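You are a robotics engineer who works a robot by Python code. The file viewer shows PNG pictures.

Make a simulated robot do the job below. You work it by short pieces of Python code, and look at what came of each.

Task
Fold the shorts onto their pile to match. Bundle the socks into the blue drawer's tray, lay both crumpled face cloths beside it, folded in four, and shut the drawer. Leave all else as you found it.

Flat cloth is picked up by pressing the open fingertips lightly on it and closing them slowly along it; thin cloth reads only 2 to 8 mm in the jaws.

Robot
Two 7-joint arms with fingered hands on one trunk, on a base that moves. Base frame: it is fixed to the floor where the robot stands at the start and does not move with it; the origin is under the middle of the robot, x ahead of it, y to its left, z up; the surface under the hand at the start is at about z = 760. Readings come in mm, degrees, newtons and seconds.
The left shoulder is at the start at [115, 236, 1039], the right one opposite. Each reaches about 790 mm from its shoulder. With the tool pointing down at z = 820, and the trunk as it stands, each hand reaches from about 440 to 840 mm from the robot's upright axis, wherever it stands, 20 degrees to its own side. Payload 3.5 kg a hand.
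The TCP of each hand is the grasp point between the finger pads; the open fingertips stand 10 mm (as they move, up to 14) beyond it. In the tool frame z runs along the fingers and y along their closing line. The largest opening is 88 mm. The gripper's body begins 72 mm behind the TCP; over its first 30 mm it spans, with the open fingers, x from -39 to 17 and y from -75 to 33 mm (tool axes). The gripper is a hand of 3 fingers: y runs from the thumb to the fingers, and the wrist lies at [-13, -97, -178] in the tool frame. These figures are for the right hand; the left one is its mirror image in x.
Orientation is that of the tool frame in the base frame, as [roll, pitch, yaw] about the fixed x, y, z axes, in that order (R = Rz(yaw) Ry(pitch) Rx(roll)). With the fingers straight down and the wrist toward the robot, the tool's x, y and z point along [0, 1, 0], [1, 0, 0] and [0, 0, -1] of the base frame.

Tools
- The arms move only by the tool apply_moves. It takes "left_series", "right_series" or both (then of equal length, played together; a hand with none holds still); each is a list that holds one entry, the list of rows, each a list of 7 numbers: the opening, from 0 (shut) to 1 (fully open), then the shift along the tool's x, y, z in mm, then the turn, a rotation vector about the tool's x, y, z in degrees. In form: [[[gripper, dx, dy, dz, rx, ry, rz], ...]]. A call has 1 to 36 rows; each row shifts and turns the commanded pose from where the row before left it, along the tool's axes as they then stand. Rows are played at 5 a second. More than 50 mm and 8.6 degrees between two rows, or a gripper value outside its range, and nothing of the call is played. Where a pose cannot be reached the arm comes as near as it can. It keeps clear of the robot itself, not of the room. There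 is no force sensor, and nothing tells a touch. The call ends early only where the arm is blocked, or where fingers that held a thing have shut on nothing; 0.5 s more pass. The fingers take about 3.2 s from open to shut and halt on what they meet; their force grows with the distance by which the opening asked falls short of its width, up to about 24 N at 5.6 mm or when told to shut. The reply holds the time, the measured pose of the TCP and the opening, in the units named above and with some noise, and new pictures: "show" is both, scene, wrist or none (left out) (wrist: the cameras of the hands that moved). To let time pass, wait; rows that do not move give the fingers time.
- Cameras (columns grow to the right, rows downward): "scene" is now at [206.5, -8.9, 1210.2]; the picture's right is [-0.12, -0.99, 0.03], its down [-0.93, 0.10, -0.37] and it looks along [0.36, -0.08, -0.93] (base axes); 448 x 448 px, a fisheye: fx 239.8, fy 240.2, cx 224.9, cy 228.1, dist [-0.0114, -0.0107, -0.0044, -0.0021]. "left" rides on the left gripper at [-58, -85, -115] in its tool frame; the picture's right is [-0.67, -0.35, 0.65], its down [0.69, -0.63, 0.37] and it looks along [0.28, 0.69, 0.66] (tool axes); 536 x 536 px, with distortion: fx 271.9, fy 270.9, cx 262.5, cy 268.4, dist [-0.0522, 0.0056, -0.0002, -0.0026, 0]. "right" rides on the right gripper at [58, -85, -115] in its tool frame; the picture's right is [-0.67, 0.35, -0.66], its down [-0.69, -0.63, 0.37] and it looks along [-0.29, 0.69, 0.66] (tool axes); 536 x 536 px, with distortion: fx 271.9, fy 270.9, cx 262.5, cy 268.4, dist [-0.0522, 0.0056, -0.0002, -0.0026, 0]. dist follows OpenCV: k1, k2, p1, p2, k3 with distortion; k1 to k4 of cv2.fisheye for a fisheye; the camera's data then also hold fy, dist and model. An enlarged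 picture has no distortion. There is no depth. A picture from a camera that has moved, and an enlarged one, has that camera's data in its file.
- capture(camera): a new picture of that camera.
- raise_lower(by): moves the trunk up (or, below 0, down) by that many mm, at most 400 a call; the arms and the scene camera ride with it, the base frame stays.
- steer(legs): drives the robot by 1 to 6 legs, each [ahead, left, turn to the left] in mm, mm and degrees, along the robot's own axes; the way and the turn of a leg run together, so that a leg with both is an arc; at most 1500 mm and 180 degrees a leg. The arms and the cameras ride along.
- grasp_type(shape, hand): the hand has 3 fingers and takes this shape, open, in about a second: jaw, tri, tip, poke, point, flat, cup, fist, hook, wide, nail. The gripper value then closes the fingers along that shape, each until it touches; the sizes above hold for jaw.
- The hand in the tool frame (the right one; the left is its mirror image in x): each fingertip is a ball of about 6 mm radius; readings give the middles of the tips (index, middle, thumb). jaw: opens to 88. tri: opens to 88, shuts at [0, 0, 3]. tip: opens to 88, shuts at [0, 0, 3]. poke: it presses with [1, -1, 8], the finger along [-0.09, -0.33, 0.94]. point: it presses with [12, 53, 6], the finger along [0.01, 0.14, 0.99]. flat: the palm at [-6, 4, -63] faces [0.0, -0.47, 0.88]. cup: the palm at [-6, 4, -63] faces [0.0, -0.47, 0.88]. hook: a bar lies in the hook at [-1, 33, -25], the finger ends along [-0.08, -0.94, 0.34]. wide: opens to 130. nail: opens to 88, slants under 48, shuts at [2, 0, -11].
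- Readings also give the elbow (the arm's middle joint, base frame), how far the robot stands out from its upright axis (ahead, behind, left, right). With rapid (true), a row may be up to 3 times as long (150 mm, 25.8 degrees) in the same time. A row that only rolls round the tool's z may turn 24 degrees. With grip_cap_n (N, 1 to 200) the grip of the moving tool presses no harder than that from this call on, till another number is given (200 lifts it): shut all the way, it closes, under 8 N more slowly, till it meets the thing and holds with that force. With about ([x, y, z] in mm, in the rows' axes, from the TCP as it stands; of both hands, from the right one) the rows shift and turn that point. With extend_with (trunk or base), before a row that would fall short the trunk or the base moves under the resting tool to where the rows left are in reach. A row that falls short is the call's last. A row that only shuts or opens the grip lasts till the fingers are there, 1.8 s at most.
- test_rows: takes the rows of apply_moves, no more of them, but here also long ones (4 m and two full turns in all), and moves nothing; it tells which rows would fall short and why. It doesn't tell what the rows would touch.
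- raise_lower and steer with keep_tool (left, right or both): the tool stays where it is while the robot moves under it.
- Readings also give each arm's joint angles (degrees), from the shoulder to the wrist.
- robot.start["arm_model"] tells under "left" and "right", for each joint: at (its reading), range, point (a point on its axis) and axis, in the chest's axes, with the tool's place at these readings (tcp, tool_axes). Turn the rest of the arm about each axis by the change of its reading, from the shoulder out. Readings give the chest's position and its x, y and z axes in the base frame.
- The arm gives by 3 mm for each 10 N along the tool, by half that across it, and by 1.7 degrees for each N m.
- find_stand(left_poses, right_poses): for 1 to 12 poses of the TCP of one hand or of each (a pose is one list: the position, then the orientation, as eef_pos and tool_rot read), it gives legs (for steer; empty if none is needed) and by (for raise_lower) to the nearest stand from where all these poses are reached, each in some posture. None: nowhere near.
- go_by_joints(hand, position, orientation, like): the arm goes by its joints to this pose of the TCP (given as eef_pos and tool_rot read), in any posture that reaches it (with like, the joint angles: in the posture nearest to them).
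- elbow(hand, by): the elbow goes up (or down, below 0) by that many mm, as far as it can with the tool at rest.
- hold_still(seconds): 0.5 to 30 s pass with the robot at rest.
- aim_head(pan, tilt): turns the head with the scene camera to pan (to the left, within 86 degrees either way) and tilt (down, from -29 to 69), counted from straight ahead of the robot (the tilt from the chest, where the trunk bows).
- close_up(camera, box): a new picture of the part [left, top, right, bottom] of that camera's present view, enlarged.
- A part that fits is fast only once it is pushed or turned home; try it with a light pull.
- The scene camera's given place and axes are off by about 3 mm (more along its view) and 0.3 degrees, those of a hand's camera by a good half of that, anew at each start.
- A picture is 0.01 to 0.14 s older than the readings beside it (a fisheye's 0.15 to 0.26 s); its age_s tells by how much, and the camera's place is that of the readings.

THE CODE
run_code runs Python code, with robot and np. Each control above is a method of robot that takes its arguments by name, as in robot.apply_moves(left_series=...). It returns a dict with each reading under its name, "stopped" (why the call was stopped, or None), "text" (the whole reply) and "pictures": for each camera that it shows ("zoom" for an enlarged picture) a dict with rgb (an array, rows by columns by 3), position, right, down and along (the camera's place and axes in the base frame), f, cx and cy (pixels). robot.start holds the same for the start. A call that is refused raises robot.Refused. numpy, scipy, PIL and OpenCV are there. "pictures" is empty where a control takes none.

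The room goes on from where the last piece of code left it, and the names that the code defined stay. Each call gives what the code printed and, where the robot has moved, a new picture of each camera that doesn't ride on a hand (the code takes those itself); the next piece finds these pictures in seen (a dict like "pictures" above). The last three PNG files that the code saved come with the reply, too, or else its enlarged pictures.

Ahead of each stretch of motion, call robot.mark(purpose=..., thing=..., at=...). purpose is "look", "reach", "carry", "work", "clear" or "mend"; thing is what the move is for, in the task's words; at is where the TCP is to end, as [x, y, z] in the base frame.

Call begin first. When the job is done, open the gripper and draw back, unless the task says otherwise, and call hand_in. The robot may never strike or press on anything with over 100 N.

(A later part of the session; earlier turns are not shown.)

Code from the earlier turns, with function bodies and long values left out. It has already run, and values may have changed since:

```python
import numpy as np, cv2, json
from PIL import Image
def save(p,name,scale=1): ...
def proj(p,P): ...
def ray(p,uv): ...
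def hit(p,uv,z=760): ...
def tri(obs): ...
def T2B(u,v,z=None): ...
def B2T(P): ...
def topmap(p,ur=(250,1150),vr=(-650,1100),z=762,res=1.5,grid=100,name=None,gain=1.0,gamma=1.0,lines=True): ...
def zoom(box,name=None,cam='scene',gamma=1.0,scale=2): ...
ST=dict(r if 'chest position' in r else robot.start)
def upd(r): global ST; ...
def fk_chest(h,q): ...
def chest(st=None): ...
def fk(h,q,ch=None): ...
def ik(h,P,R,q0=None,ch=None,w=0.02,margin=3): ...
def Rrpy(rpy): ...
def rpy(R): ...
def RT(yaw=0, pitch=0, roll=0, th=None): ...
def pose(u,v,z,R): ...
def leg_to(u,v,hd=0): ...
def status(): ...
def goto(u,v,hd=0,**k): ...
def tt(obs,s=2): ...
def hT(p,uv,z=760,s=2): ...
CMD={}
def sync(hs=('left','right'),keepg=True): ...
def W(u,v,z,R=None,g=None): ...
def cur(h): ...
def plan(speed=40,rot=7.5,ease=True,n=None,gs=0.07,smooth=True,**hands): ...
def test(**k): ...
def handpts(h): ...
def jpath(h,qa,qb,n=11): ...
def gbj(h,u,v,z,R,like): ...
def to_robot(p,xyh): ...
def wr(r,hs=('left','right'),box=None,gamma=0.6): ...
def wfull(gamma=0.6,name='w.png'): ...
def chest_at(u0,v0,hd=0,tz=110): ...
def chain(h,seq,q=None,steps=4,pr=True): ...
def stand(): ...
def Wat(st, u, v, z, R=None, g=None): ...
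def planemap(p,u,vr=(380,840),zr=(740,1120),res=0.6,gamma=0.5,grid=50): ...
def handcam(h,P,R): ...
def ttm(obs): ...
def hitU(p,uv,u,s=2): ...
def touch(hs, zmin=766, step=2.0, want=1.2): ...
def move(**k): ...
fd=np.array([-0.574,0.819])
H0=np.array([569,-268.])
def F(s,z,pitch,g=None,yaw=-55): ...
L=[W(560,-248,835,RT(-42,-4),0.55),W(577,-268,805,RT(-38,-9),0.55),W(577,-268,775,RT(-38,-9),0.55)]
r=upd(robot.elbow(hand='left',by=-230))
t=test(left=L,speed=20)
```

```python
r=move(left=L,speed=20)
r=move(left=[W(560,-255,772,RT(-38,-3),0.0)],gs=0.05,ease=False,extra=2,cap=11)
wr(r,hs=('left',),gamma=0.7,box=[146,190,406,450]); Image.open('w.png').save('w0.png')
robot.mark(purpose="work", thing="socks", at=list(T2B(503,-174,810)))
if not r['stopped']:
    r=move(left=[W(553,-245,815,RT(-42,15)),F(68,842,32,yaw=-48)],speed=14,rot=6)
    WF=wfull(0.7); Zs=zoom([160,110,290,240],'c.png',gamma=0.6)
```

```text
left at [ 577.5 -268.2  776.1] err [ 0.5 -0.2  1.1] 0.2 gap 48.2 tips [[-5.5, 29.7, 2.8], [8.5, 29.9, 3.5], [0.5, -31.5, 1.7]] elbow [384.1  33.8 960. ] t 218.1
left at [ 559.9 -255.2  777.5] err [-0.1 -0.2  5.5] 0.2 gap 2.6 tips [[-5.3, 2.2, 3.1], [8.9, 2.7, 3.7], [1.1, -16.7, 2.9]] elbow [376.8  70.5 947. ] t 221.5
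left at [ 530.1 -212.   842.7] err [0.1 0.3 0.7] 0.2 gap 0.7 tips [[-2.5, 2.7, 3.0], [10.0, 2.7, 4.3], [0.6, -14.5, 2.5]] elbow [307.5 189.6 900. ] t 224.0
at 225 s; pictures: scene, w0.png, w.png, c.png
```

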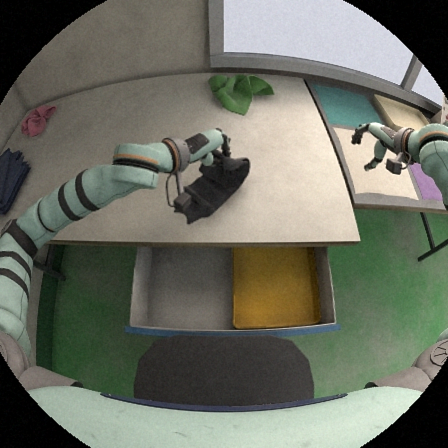

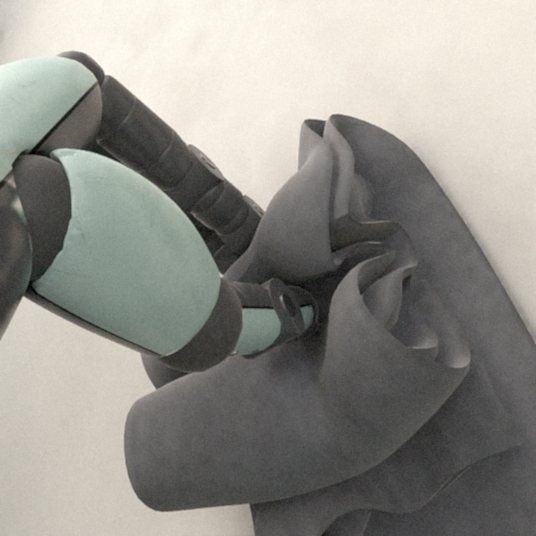

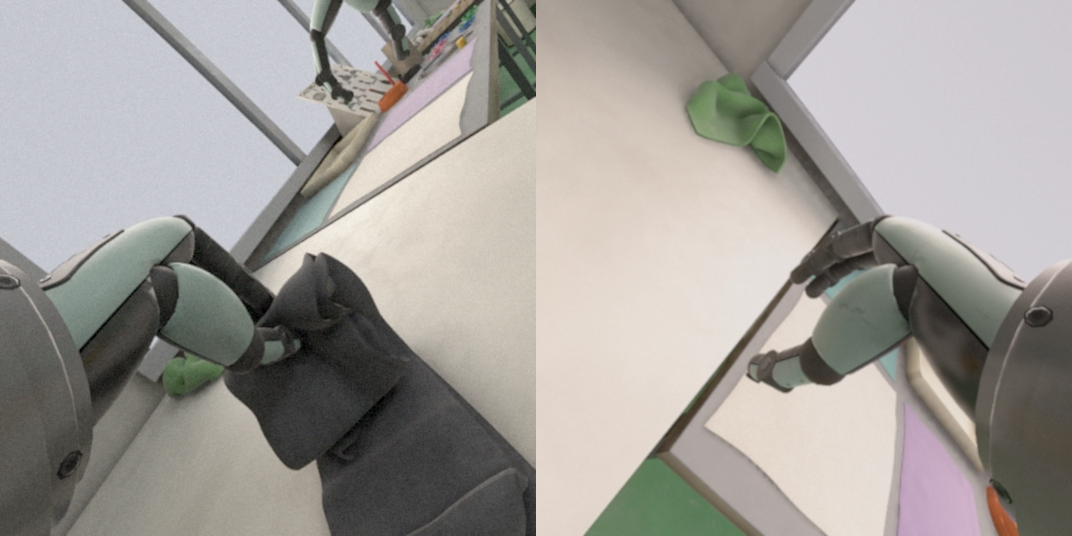

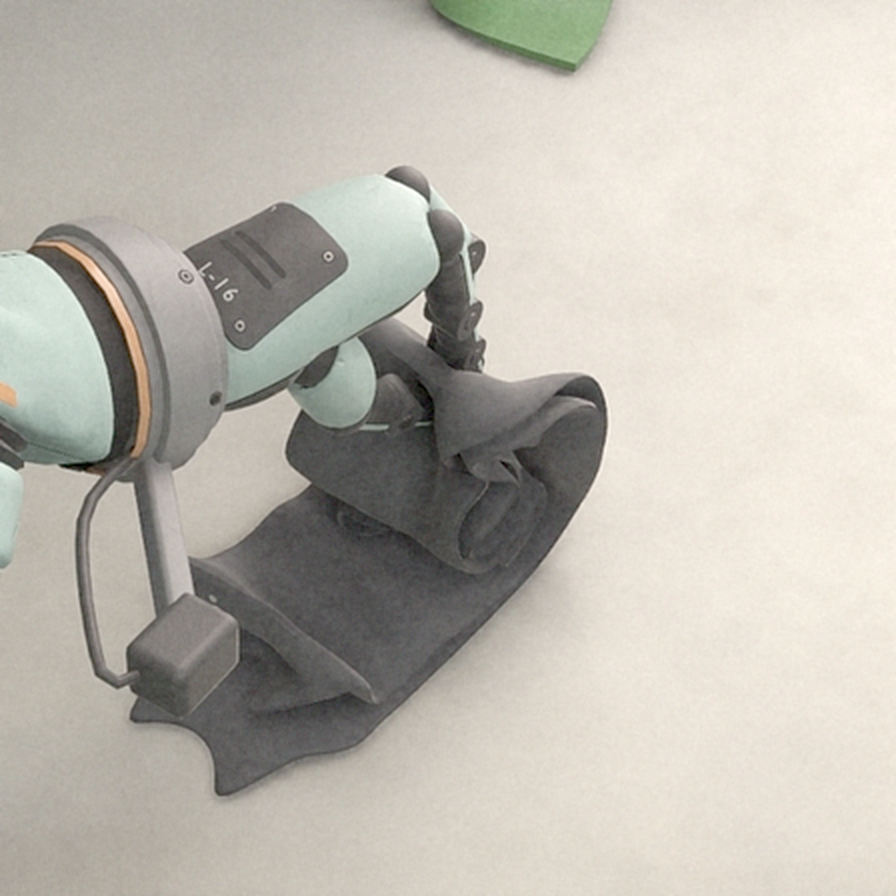

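```python
L=[F(105,835,44,yaw=-50),F(140,808,46,yaw=-50),F(148,809,42,0.35,yaw=-50),F(200,812,30,0.45,yaw=-50),F(195,860,10,0.7,yaw=-50)]
t=test(left=L,speed=18,gs=0.06)
if 'every row' in t['text']:
    r=move(left=L,speed=18,gs=0.06)
    WF=wfull(0.7); Zs=zoom([160,130,280,250],'c.png',gamma=0.6)
    topmap(WF['left'],ur=(380,620),vr=(-300,-60),res=0.4,z=778,grid=20,gamma=0.7,name='a.png'); status()
```

```text
20 rows: every row is in reach
left fingertips at the last pose, as now bent (base frame): [[465.0, 75.0, 858.0], [470.0, 86.0, 857.0], [451.0, 86.0, 855.0]]
left at [ 457.7 -107.7  860.1] err [0.7 0.6 0.1] 0.1 gap 58.4 tips [[-4.5, 36.9, 2.3], [9.6, 36.8, 3.0], [-0.4, -37.7, 1.9]] elbow [ 278.8  265.7 1021. ] t 231.2
t 231.2 stop None base uv [ -25.4 -205.6] hd -0.3 chest z 1039.7 [-127.0, 328.0]
  left [ 457.7 -107.7  860.1] [169.9, 0.0, 62.8] gap 58.4 q [74.2, 73.4, -56.1, 131.6, 77.1, -56.7, 48.9]
  right [ 519.8 -500.7  889.3] [169.9, -0.2, 122.5] gap 52.5 q [37.6, 71.0, -5.8, 124.3, 80.5, -87.6, 62.6]
at 231 s; pictures: scene, w.png, c.png, a.png
```

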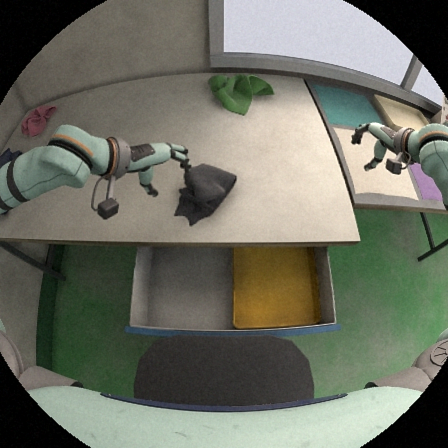

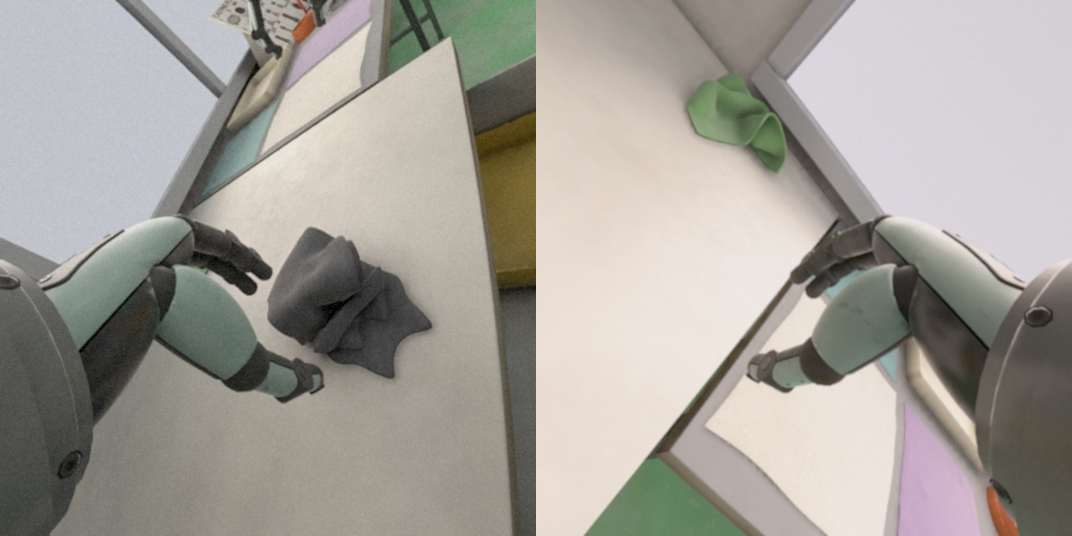

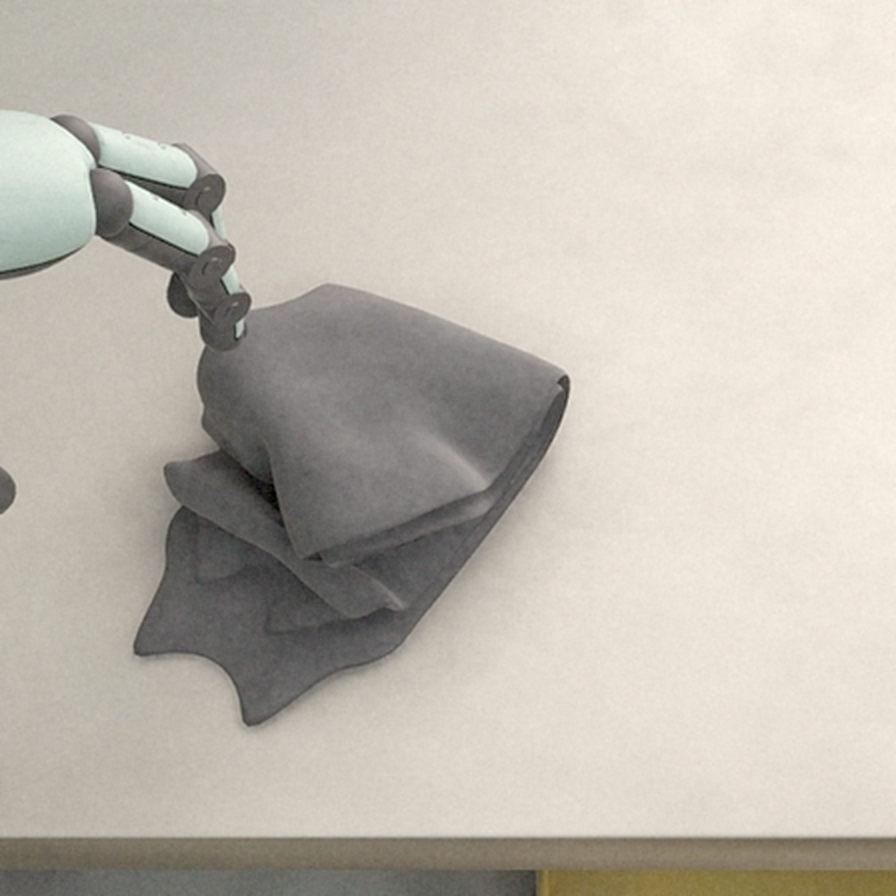

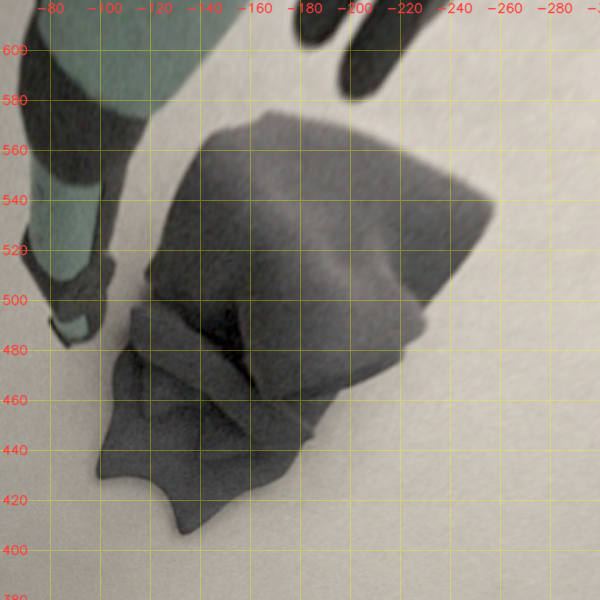

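```python
az=-33; fd=-np.array([np.cos(np.radians(az)),np.sin(np.radians(az))]); H0=np.array([556,-208.])
robot.mark(purpose="reach", thing="socks", at=list(T2B(538,-196,777)))
L=[F(40,845,-4,0.6,yaw=az-4),F(21,810,-11,0.6,yaw=az),F(21,777,-11,0.6,yaw=az)]
t=test(left=L,speed=20)
if 'every row' in t['text']:
    r=move(left=L,speed=20)
    r=move(left=[F(44,773.5,-4,0.0,yaw=az)],gs=0.05,ease=False,extra=2,cap=11)
    wr(r,hs=('left',),gamma=0.7,box=[146,190,406,450]); Image.open('w.png').save('w0.png')
    robot.mark(purpose="work", thing="socks", at=list(T2B(430,-125,815)))
    if not r['stopped']:
        r=move(left=[F(55,815,14,yaw=az),F(98,845,32,yaw=az)],speed=14,rot=6)
        WF=wfull(0.7); Zs=zoom([150,120,280,250],'c.png',gamma=0.6)
        test(left=[F(130,838,44,yaw=az),F(158,812,46,yaw=az),F(165,813,42,0.4,yaw=az),F(205,820,30,0.5,yaw=az)])
```

```text
11 rows: every row is in reach
left fingertips at the last pose, as now bent (base frame): [[607.0, 17.0, 768.0], [610.0, 32.0, 768.0], [536.0, 35.0, 783.0]]
left at [ 539.1 -196.7  778.3] err [ 0.7 -0.1  1.3] 0.1 gap 52.1 tips [[-4.4, 31.7, 3.0], [10.0, 33.1, 3.4], [-0.2, -33.4, 1.3]] elbow [379.3 112.8 994. ] t 233.9
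left at [ 520.1 -185.1  779.5] err [ 1.  -1.1  6. ] 0.2 gap 11.2 tips [[-5.0, 8.1, 2.9], [8.6, 9.3, 3.0], [0.7, -13.0, 2.2]] elbow [365.6 144.6 985. ] t 237.1
left at [ 473.8 -154.1  845.4] err [0.  0.6 0.4] 0.2 gap 7.6 tips [[-5.7, 7.0, 2.8], [8.2, 7.3, 3.7], [-1.0, -12.4, 2.7]] elbow [286.1 236.6 939. ] t 239.6
12 rows: left hand would fall short: row 10, 11, 12 (row 10: joint 4 at its end (1 is at the shoulder); short by 7.0 mm and 3.0 degrees; the last pose is in reach with the trunk moved by 50.0 mm; with extend_with the robot looks for a place from which the rows are in reach)
left fingertips at the last pose, as now bent (base frame): [[398.0, 53.0, 822.0], [401.0, 68.0, 821.0], [382.0, 61.0, 813.0]]
at 240 s; pictures: scene, w0.png, w.png, c.png
```

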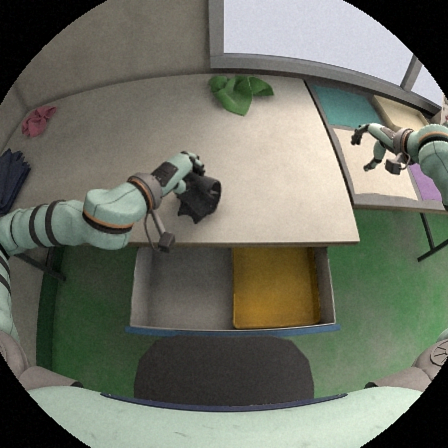

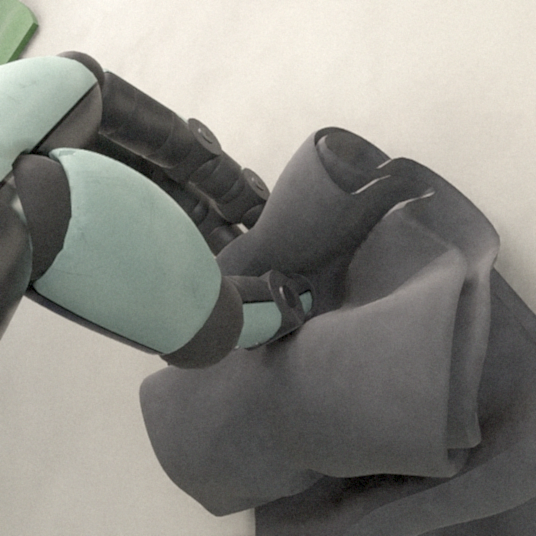

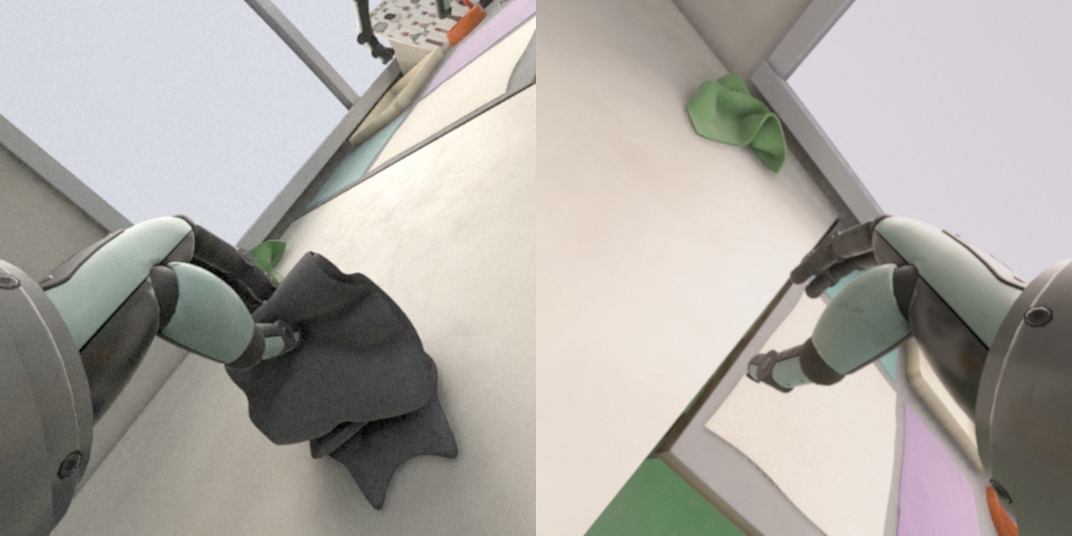

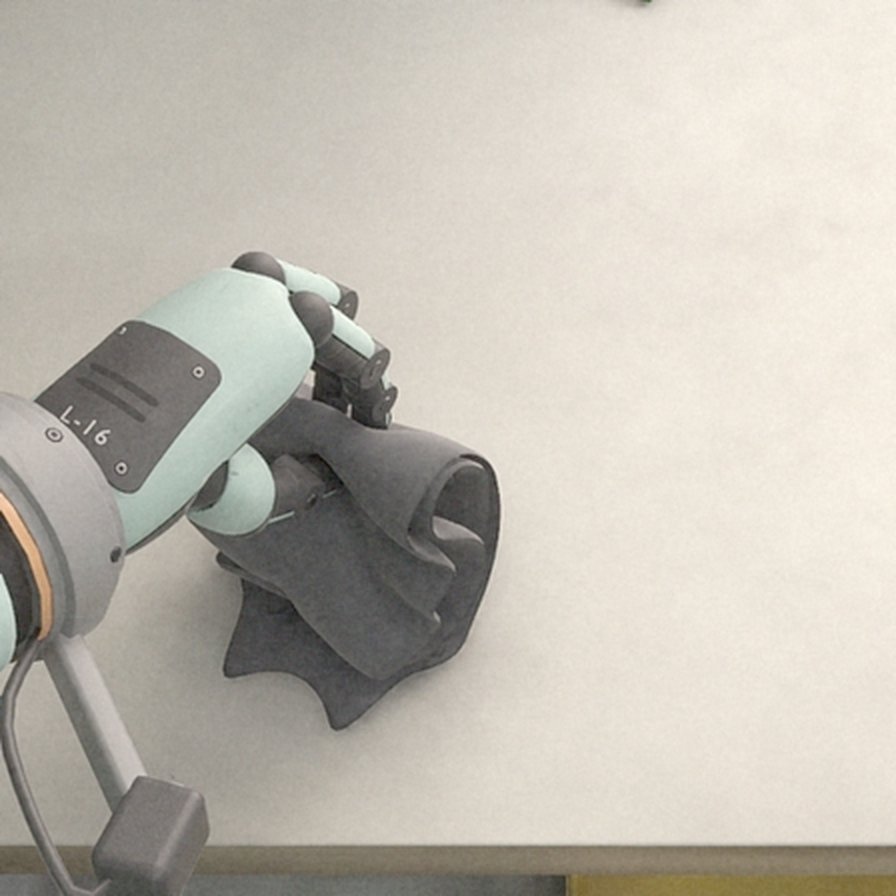

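```python
L=[F(126,840,43,yaw=az-2),F(152,813,45,yaw=az-4),F(158,815,42,0.45,yaw=az-5),F(182,826,36,0.6,yaw=az-8),W(440,-60,880,RT(-45,20),0.7)]
t=test(left=L,speed=18,gs=0.06)
if 'every row' in t['text']:
    r=move(left=L,speed=18,gs=0.06)
    WF=wfull(0.7); Zs=zoom([140,140,260,260],'c.png',gamma=0.6)
    topmap(Zs,ur=(350,590),vr=(-280,-20),res=0.4,z=780,grid=20,gamma=0.7,name='a.png'); status()
```

```text
21 rows: left hand would fall short: row 15 (row 15: joint 4 at its end (1 is at the shoulder); short by 10.0 mm and 2.0 degrees; another posture of the arm reaches the last pose; with extend_with the robot looks for a place from which the rows are in reach)
left fingertips at the last pose, as now bent (base frame): [[434.0, 107.0, 880.0], [439.0, 122.0, 879.0], [418.0, 119.0, 874.0]]
at 240 s; pictures: scene
```

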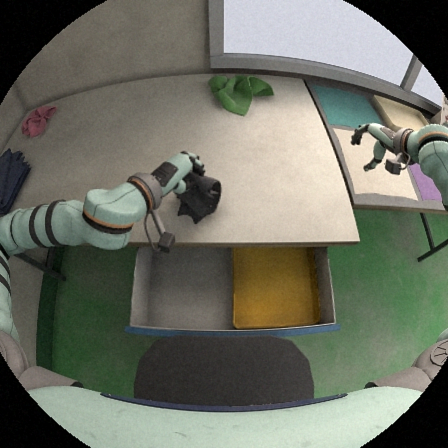

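```python
L=[F(126,840,43,yaw=az-2),F(152,813,45,yaw=az-5),F(157,815,42,0.45,yaw=az-8),W(417,-85,826,RT(-55,34),0.6),W(470,-40,880,RT(-50,15),0.7)]
t=test(left=L,speed=18,gs=0.06)
if 'every row' in t['text']:
    r=move(left=L,speed=18,gs=0.06)
    WF=wfull(0.7); Zs=zoom([140,140,260,260],'c.png',gamma=0.6)
    topmap(Zs,ur=(350,590),vr=(-280,-20),res=0.4,z=780,grid=20,gamma=0.7,name='a.png'); status()
```

```text
21 rows: every row is in reach
left fingertips at the last pose, as now bent (base frame): [[453.0, 137.0, 880.0], [460.0, 150.0, 879.0], [438.0, 150.0, 876.0]]
left at [470.4 -39.3 880.7] err [0.4 0.7 0.7] 0.3 gap 63.4 tips [[-4.5, 36.1, 4.2], [9.8, 36.1, 4.4], [-0.1, -37.0, 2.8]] elbow [ 228.1  266.4 1175. ] t 244.3
t 244.3 stop None base uv [ -25.5 -205.6] hd -0.3 chest z 1040.4 [-127.0, 328.0]
  left [470.4 -39.3 880.7] [165.1, 0.2, 62.6] gap 63.4 q [135.3, 87.7, -132.7, 129.6, 64.0, -9.9, 42.4]
  right [ 519.8 -500.4  889.4] [169.9, -0.2, 122.5] gap 52.5 q [37.5, 70.9, -5.9, 124.2, 80.4, -87.5, 62.5]
at 244 s; pictures: scene, w.png, c.png, a.png
```

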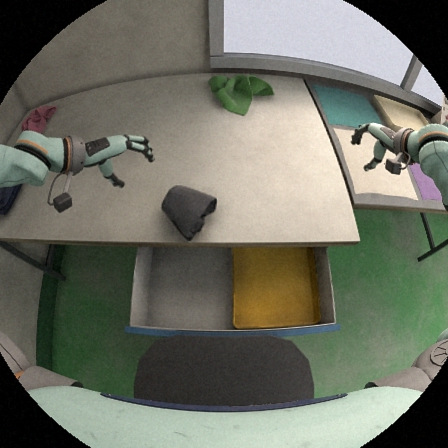

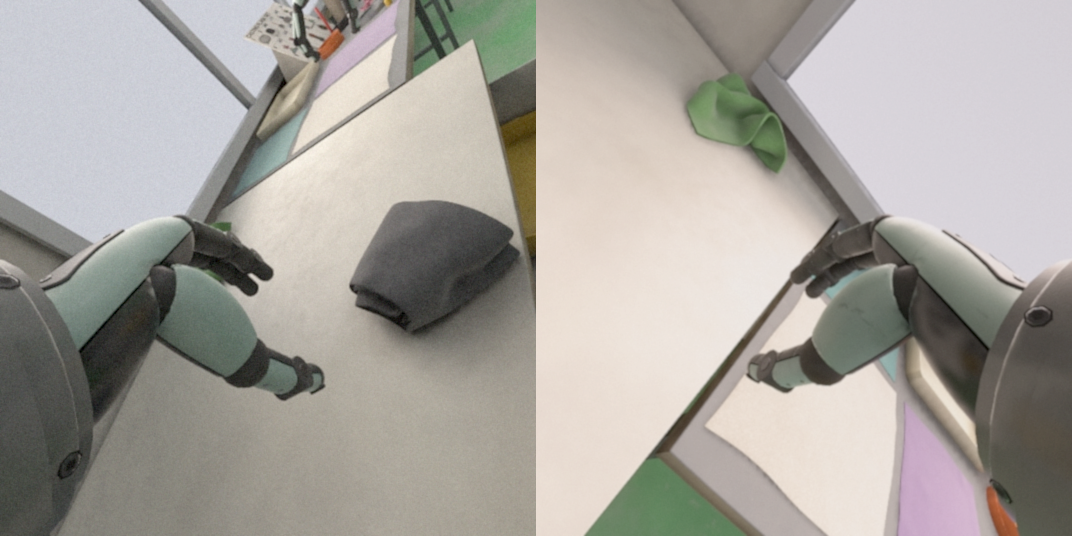

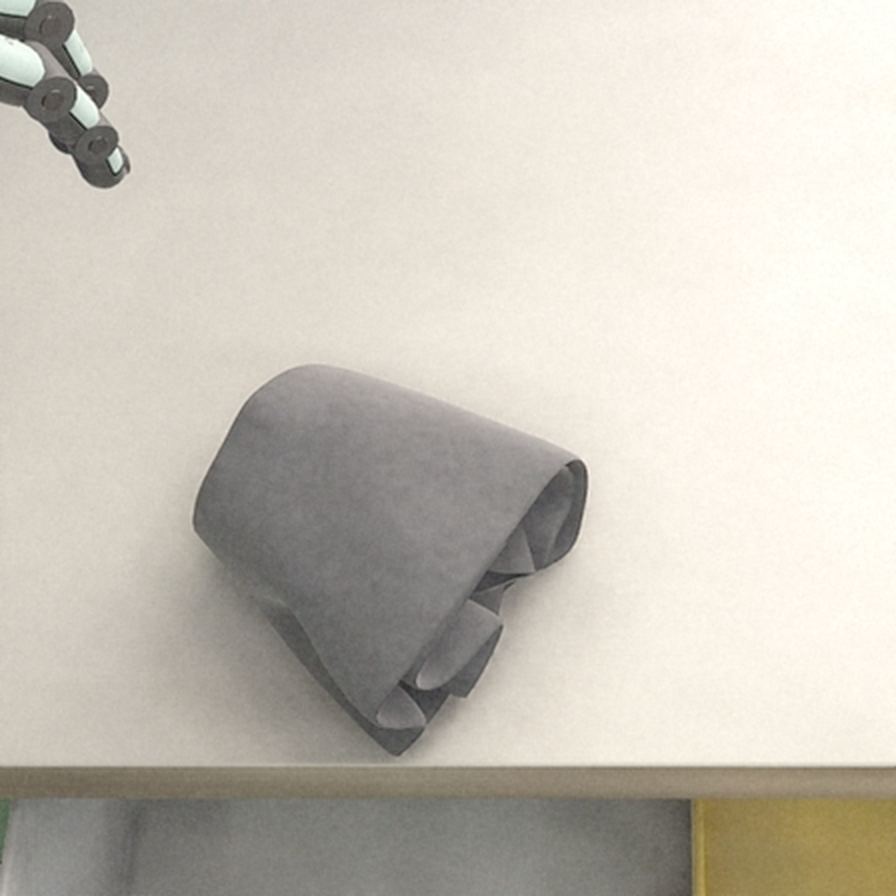

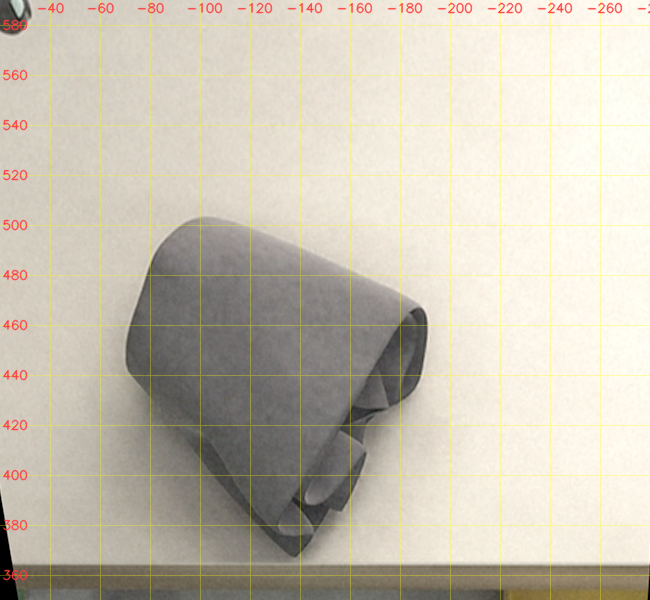

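```python
robot.mark(purpose="reach", thing="socks", at=list(T2B(446,-124,775)))
r=goto(-165,-110); sync()
r=upd(robot.grasp_type(shape='wide',hand='right')); sync(); CMD['right'][2]=1.0
L=[W(340,130,900,RT(-25,8),0.6),W(350,190,900,RT(-5,5),0.6)]; Rr=[W(420,-260,880,RT(-12,5),0.9),W(446,-124,835,RT(-36),0.84)]
t=test(left=L,right=Rr)
if 'every row' in t['text']:
    r=move(left=L,right=Rr,speed=35); status()
    WF=wfull(0.7); topmap(WF['right'],ur=(350,550),vr=(-230,-30),res=0.35,z=778,grid=20,gamma=0.7,name='a.png');
```

```text
t 246.3 stop None base uv [-165.4 -112. ] hd 0.4 chest z 1040.4 [-127.0, 328.0]
  left [329.1  57.8 880.2] [165.2, 0.1, 63.0] gap 63.4 q [135.1, 87.7, -132.5, 129.6, 63.8, -10.0, 42.6]
  right [ 380.9 -403.1  889.1] [170.0, -0.2, 122.8] gap 52.5 q [37.6, 70.9, -5.9, 124.2, 80.4, -87.5, 62.5]
10 rows: every row is in reach
left fingertips at the last pose, as now bent (base frame): [[285.0, 317.0, 899.0], [280.0, 332.0, 899.0], [214.0, 300.0, 894.0]]
right fingertips at the last pose, as now bent (base frame): [[529.0, 47.0, 846.0], [525.0, 32.0, 844.0], [391.0, 74.0, 845.0]]
left at [350.1 190.9 899.7] err [ 0.1  0.9 -0.3] 0.1 gap 53.5 tips [[-5.4, 31.6, 3.0], [8.9, 31.6, 3.1], [-0.1, -33.2, 3.3]] elbow [  28.2  394.9 1152. ] t 250.7
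right at [ 446.6 -124.3  834.5] err [ 0.6 -0.3 -0.5] 0.2 gap 109.6 tips [[5.5, 60.3, -4.2], [-9.5, 60.8, -2.8], [0.0, -59.7, -4.0]] elbow [ 244.1 -338.   962. ] t 250.7
t 250.7 stop None base uv [-165.4 -112.1] hd 0.4 chest z 1039.8 [-127.0, 328.0]
  left [350.1 190.9 899.7] [174.9, 0.1, 107.8] gap 53.5 q [134.2, 101.4, -122.7, 130.0, 75.6, -53.5, 77.7]
  right [ 446.6 -124.3  834.5] [-179.9, 0.1, 77.0] gap 109.6 q [88.1, 20.6, -55.0, 80.6, 89.1, -144.0, 153.5]
at 251 s; pictures: scene, w.png, a.png
```

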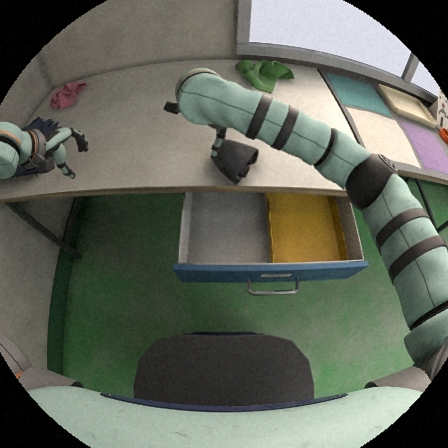

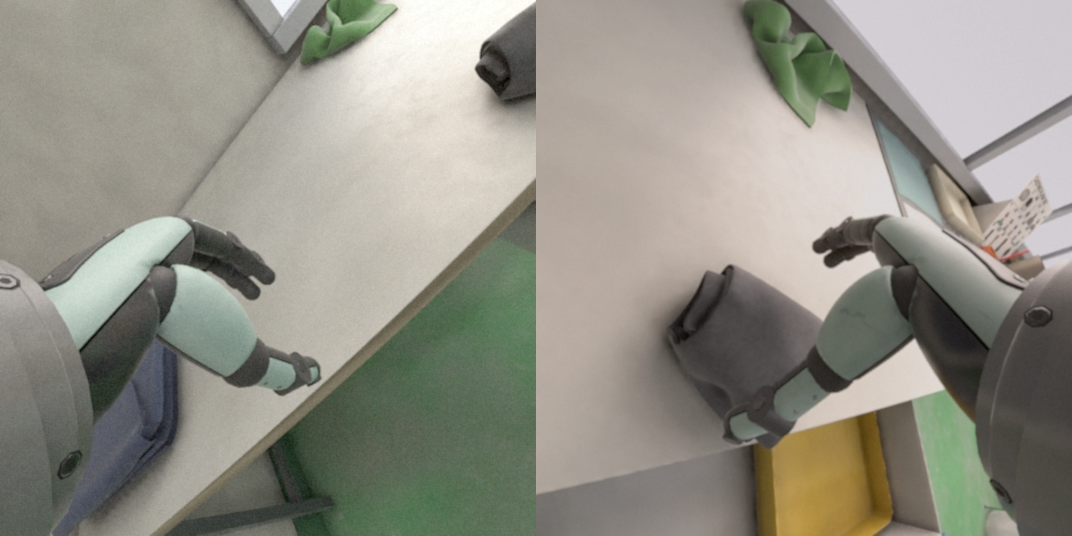

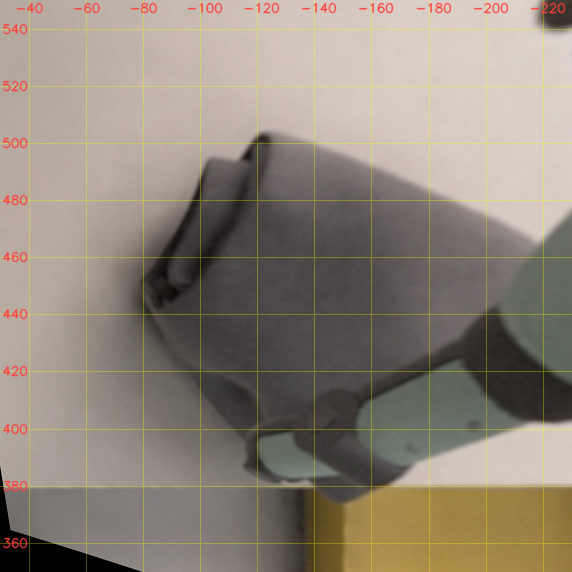

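```python
r=move(right=[W(445,-128,800),W(445,-128,766.5)],speed=20)
r=move(right=[W(445,-128,771,None,0.66),W(445,-128,772.5,None,0.5),W(445,-128,772.5,None,0.24)],gs=0.06,ease=False,smooth=False,extra=1,cap=8)
robot.mark(purpose="carry", thing="socks", at=list(T2B(285,-330,650)))
r=move(right=[W(445,-135,835)],speed=16)
WF=wfull(0.7); Zs=zoom([190,110,290,210],'c.png',gamma=0.6)
```

```text
right at [ 445.4 -128.4  766.1] err [ 0.4 -0.4 -0.4] 0.2 gap 109.6 tips [[5.5, 60.3, -4.2], [-9.5, 60.8, -2.8], [0.0, -59.7, -4.0]] elbow [ 231.8 -341.5  927. ] t 252.3
right at [ 445.7 -128.6  771.9] err [ 0.7 -0.6 -0.6] 0.2 gap 37.6 tips [[4.5, 22.1, 3.0], [-9.0, 26.3, 0.8], [0.3, -20.8, 0.5]] elbow [ 232.7 -341.9  929. ] t 255.7
right at [ 445.5 -135.3  835. ] err [ 0.5 -0.3  0. ] 0.2 gap 21.4 tips [[5.4, 15.8, 2.7], [-9.3, 15.4, 3.9], [-0.1, -18.9, 2.7]] elbow [ 243.9 -348.8  959. ] t 258.0
at 259 s; pictures: scene, w.png, c.png
```

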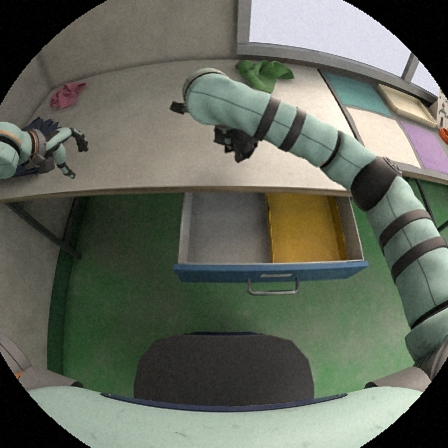

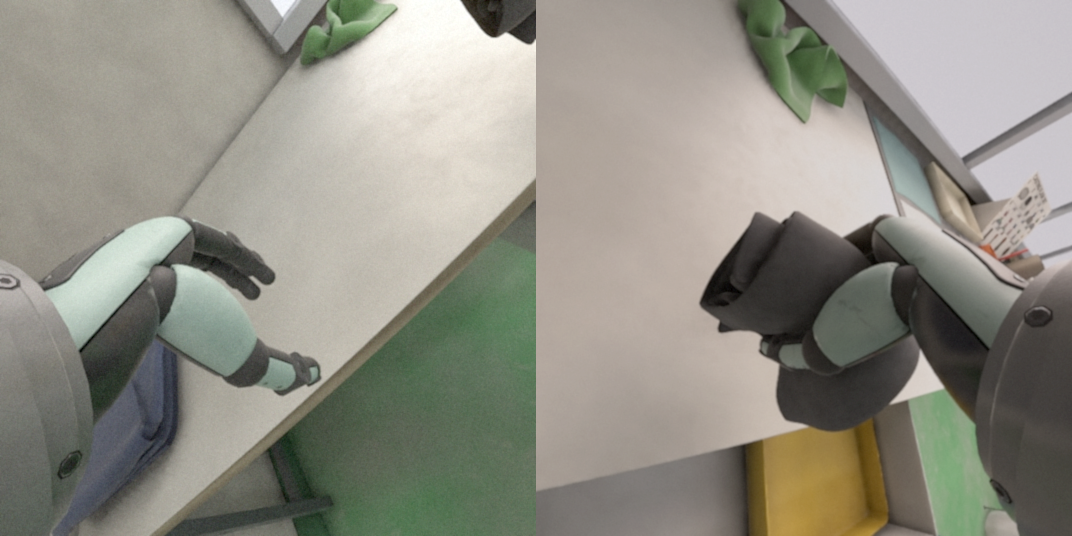

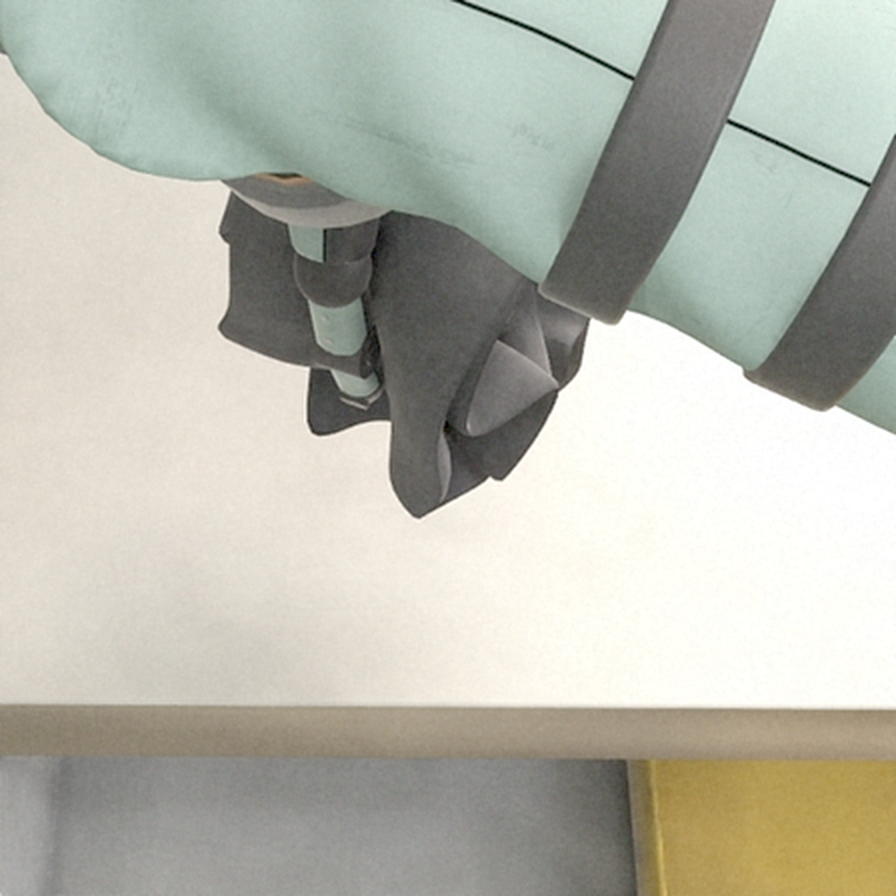

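```python
Rr=[W(380,-230,840,RT(20)),W(296,-345,810,RT(88)),W(293,-345,690,RT(90)),W(293,-332,660,RT(90)),W(293,-315,646,RT(90))]
t=test(right=Rr,speed=30)
if 'every row' in t['text']:
    r=move(right=Rr,speed=30)
    WF=wfull(0.7); Zs=zoom([240,170,370,300],'c.png',gamma=0.6)
```

```text
25 rows: every row is in reach
right fingertips at the last pose, as now bent (base frame): [[382.0, -165.0, 643.0], [395.0, -159.0, 642.0], [400.0, -195.0, 643.0]]
right at [ 293.4 -316.   646.3] err [ 0.4 -1.   0.3] 0.4 gap 21.1 tips [[5.4, 15.8, 2.7], [-9.3, 15.4, 3.9], [-0.1, -18.9, 2.7]] elbow [  47.4 -542.8  822. ] t 264.9
at 266 s; pictures: scene, w.png, c.png
```

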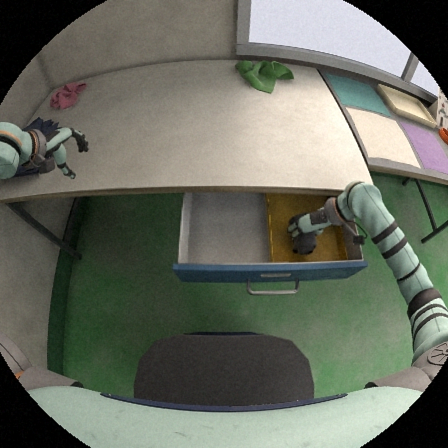

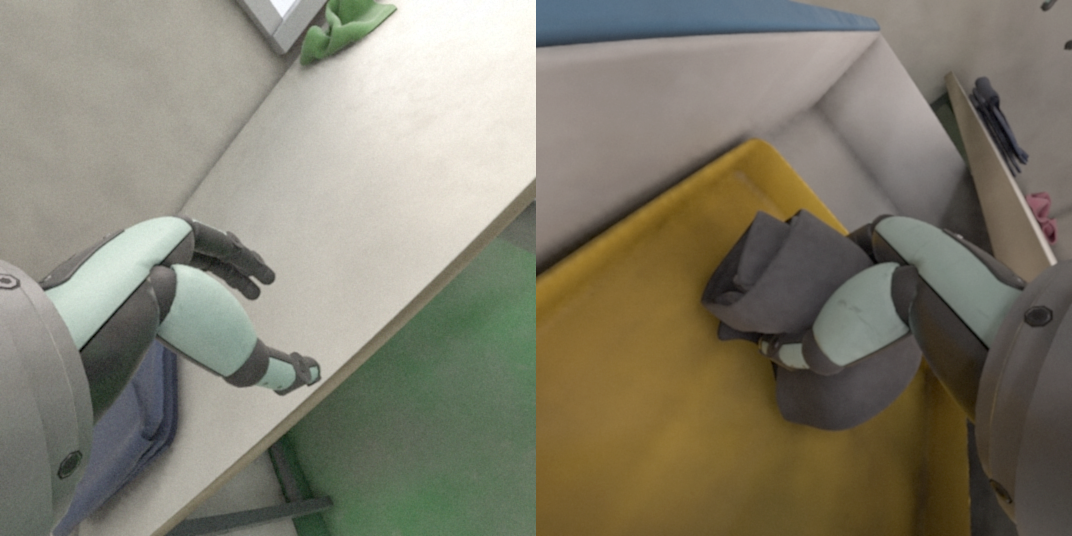

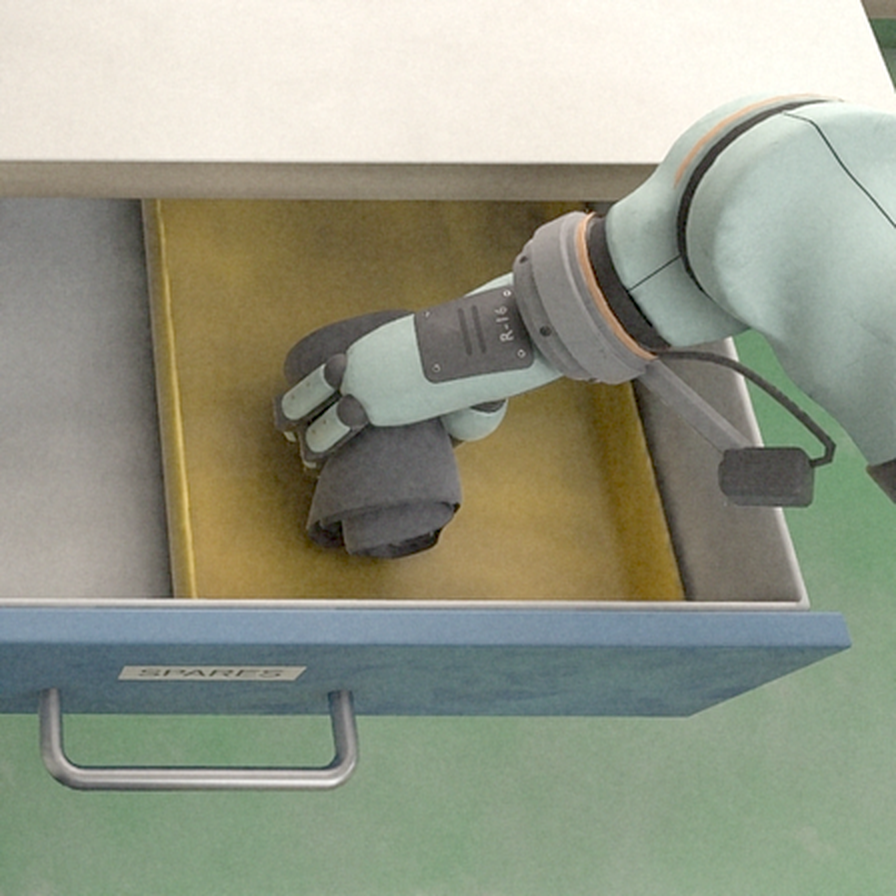

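```python
robot.mark(purpose="clear", thing="socks", at=list(T2B(330,-320,850)))
r=move(right=[W(293,-316,642,None,0.3),W(293,-319,642,None,0.8)],gs=0.05,ease=False,smooth=False,extra=2)
r=move(right=[W(293,-319,760,RT(90)),W(330,-320,850,RT(60))],speed=30)
WF=wfull(0.7); Zs=zoom([250,180,350,280],'c.png',gamma=0.6)
```

```text
right at [ 293.6 -320.2  642.1] err [ 0.6 -1.2  0.1] 0.4 gap 99.7 tips [[5.0, 57.2, -0.8], [-8.9, 57.5, -1.2], [0.3, -57.7, -3.1]] elbow [  46.1 -543.3  822. ] t 281.1
right at [ 330.1 -321.3  850. ] err [ 0.1 -1.3  0. ] 0.2 gap 99.7 tips [[5.0, 57.2, -0.8], [-8.9, 57.5, -1.2], [0.3, -57.7, -3.1]] elbow [  90.3 -595.5  933. ] t 283.7
at 284 s; pictures: scene, w.png, c.png
```

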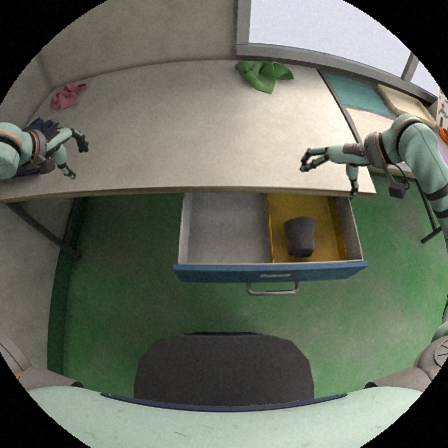

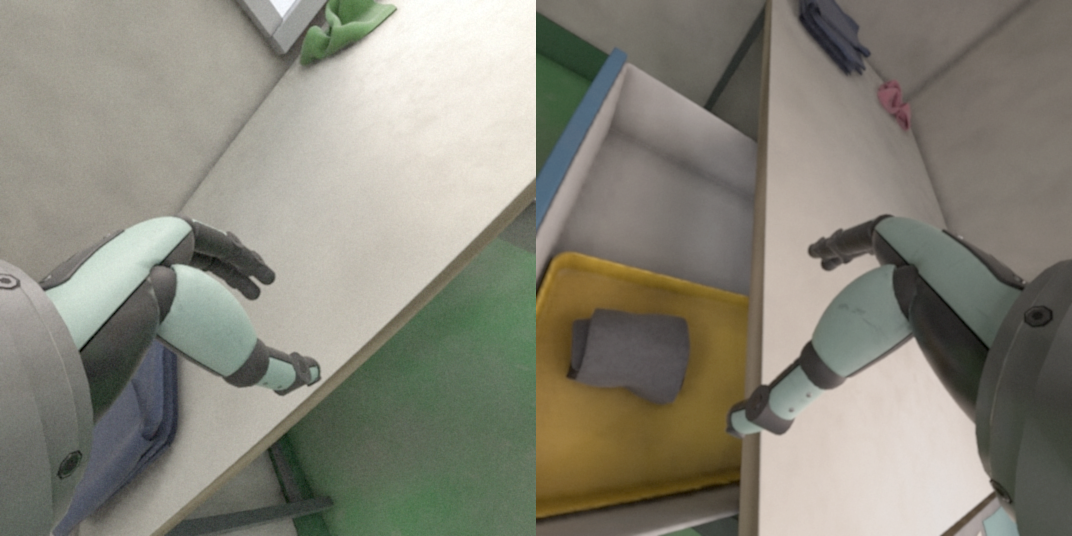

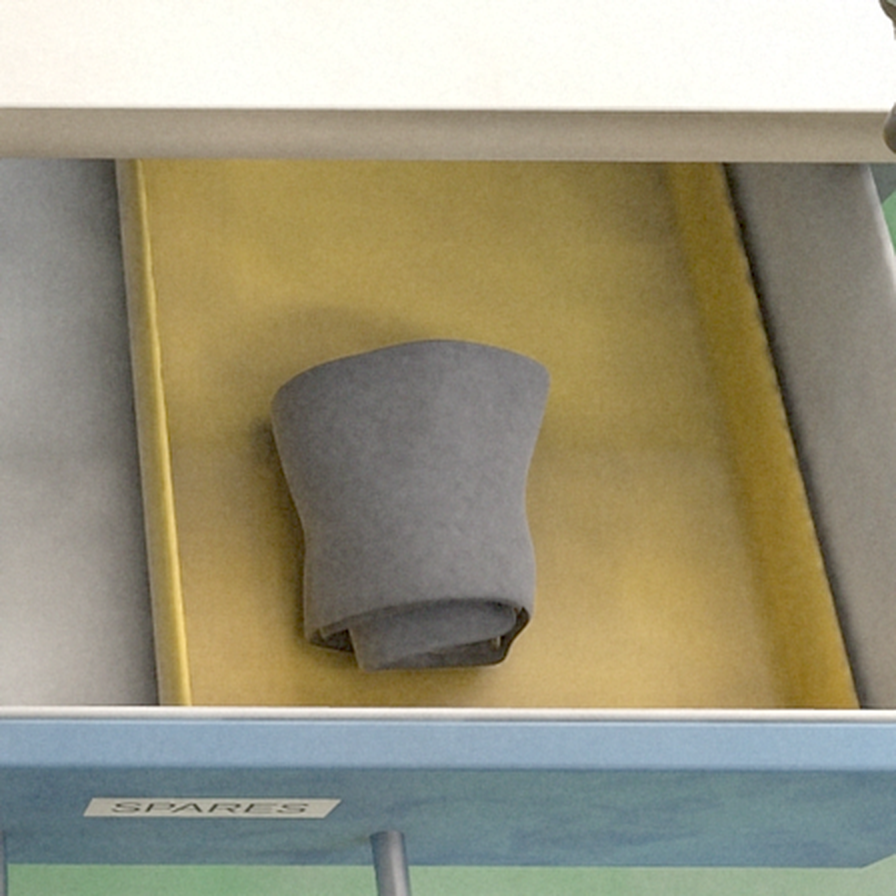

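```python
robot.mark(purpose="reach", thing="green face cloth", at=list(T2B(795,-262,775)))
L=[W(400,70,930,RT(-10,5),0.45)]; Rr=[W(400,-370,900,RT(0,5),0.45)]
t=test(left=L,right=Rr)
if 'every row' in t['text']:
    r=move(left=L,right=Rr,cap=11)
    r=upd(robot.grasp_type(shape='jaw',hand='right')); sync(); CMD['right'][2]=1.0
    if ST['left_elbow'][2]>1080: r=upd(robot.elbow(hand='left',by=float(970-ST['left_elbow'][2]))); sync(('left',))
    status(); print(B2T(ST['left_elbow']),ST['stands out'])
    l1=leg_to(-110,225,0); 
    r=upd(robot.steer(legs=[l1])); 
    r=goto(165,222,-10); sync()
    S7=robot.capture(camera='scene')['pictures']['scene']; save(S7,'a.png',2)
```

```text
11 rows: every row is in reach
left fingertips at the last pose, as now bent (base frame): [[374.0, 222.0, 930.0], [370.0, 235.0, 930.0], [309.0, 212.0, 924.0]]
right fingertips at the last pose, as now bent (base frame): [[563.0, -160.0, 906.0], [569.0, -173.0, 906.0], [459.0, -209.0, 898.0]]
left at [399.5  70.3 929.8] err [-0.5  0.3 -0.2] 0.2 gap 38.9 tips [[-4.5, 25.3, 2.8], [8.8, 26.6, 2.5], [0.0, -26.4, 2.3]] elbow [ 125.9  320.2 1198. ] t 287.1
right at [ 400.4 -371.3  899.9] err [ 0.4 -1.3 -0.1] 0.2 gap 58.7 tips [[4.9, 36.0, 3.4], [-8.6, 35.3, 2.8], [0.7, -36.8, 3.0]] elbow [ 112.7 -596.3  981. ] t 287.1
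t 290.1 stop None base uv [-165.4 -112.1] hd 0.4 chest z 1041.3 [-127.0, 328.0]
  left [399.2  70.6 929.5] [175.0, -0.1, 102.6] gap 38.9 q [68.7, 59.9, -28.5, 119.5, 89.1, -109.8, 84.3]
  right [ 399.9 -370.6  899.7] [175.0, 0.0, 113.0] gap 85.8 q [57.6, 70.6, -24.9, 120.8, 83.7, -100.9, 84.4]
[161.2 329.3 976. ] [630.0, 260.0, 510.0, 560.0]
t 294.9 stop None base uv [166. 220.] hd -10.2 chest z 1041.5 [-128.0, 327.0]
  left [750.6 300.3 931.5] [174.8, -0.2, 92.2] gap 38.9 q [68.8, 60.2, -28.7, 119.7, 89.2, -109.7, 84.5]
  right [ 672.2 -134.1  901.4] [174.8, 0.0, 102.7] gap 85.8 q [57.5, 70.7, -24.8, 121.0, 83.8, -101.0, 84.5]
at 295 s; pictures: scene, a.png
```

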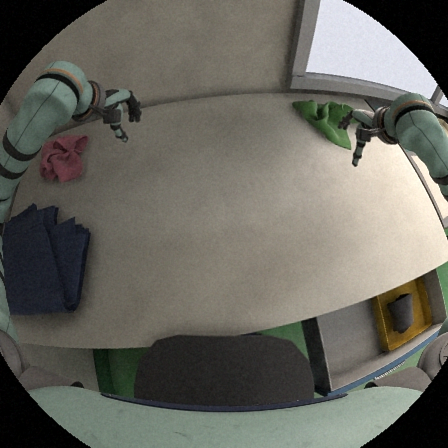

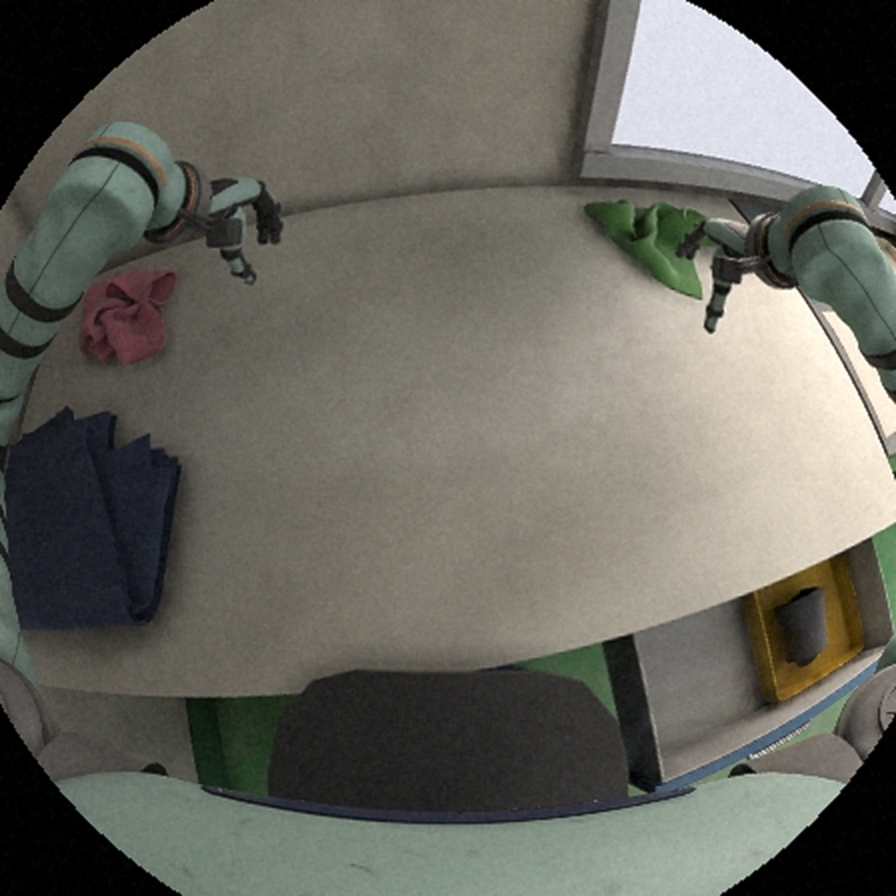

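```python
WF=wfull(0.8)
Zg=zoom([280,80,370,170],'a.png',gamma=0.8)
print(proj(WF['right'],np.array([T2B(780,-265,765),T2B(910,-385,765),T2B(1000,-160,770)])))
Zg2=zoom([130,130,400,400],'b.png',cam='right',gamma=0.8)
```

```text
[[269.3 331.6]
 [325.  301.5]
 [247.8 191.8]]
at 295 s; pictures: w.png, a.png, b.png
```

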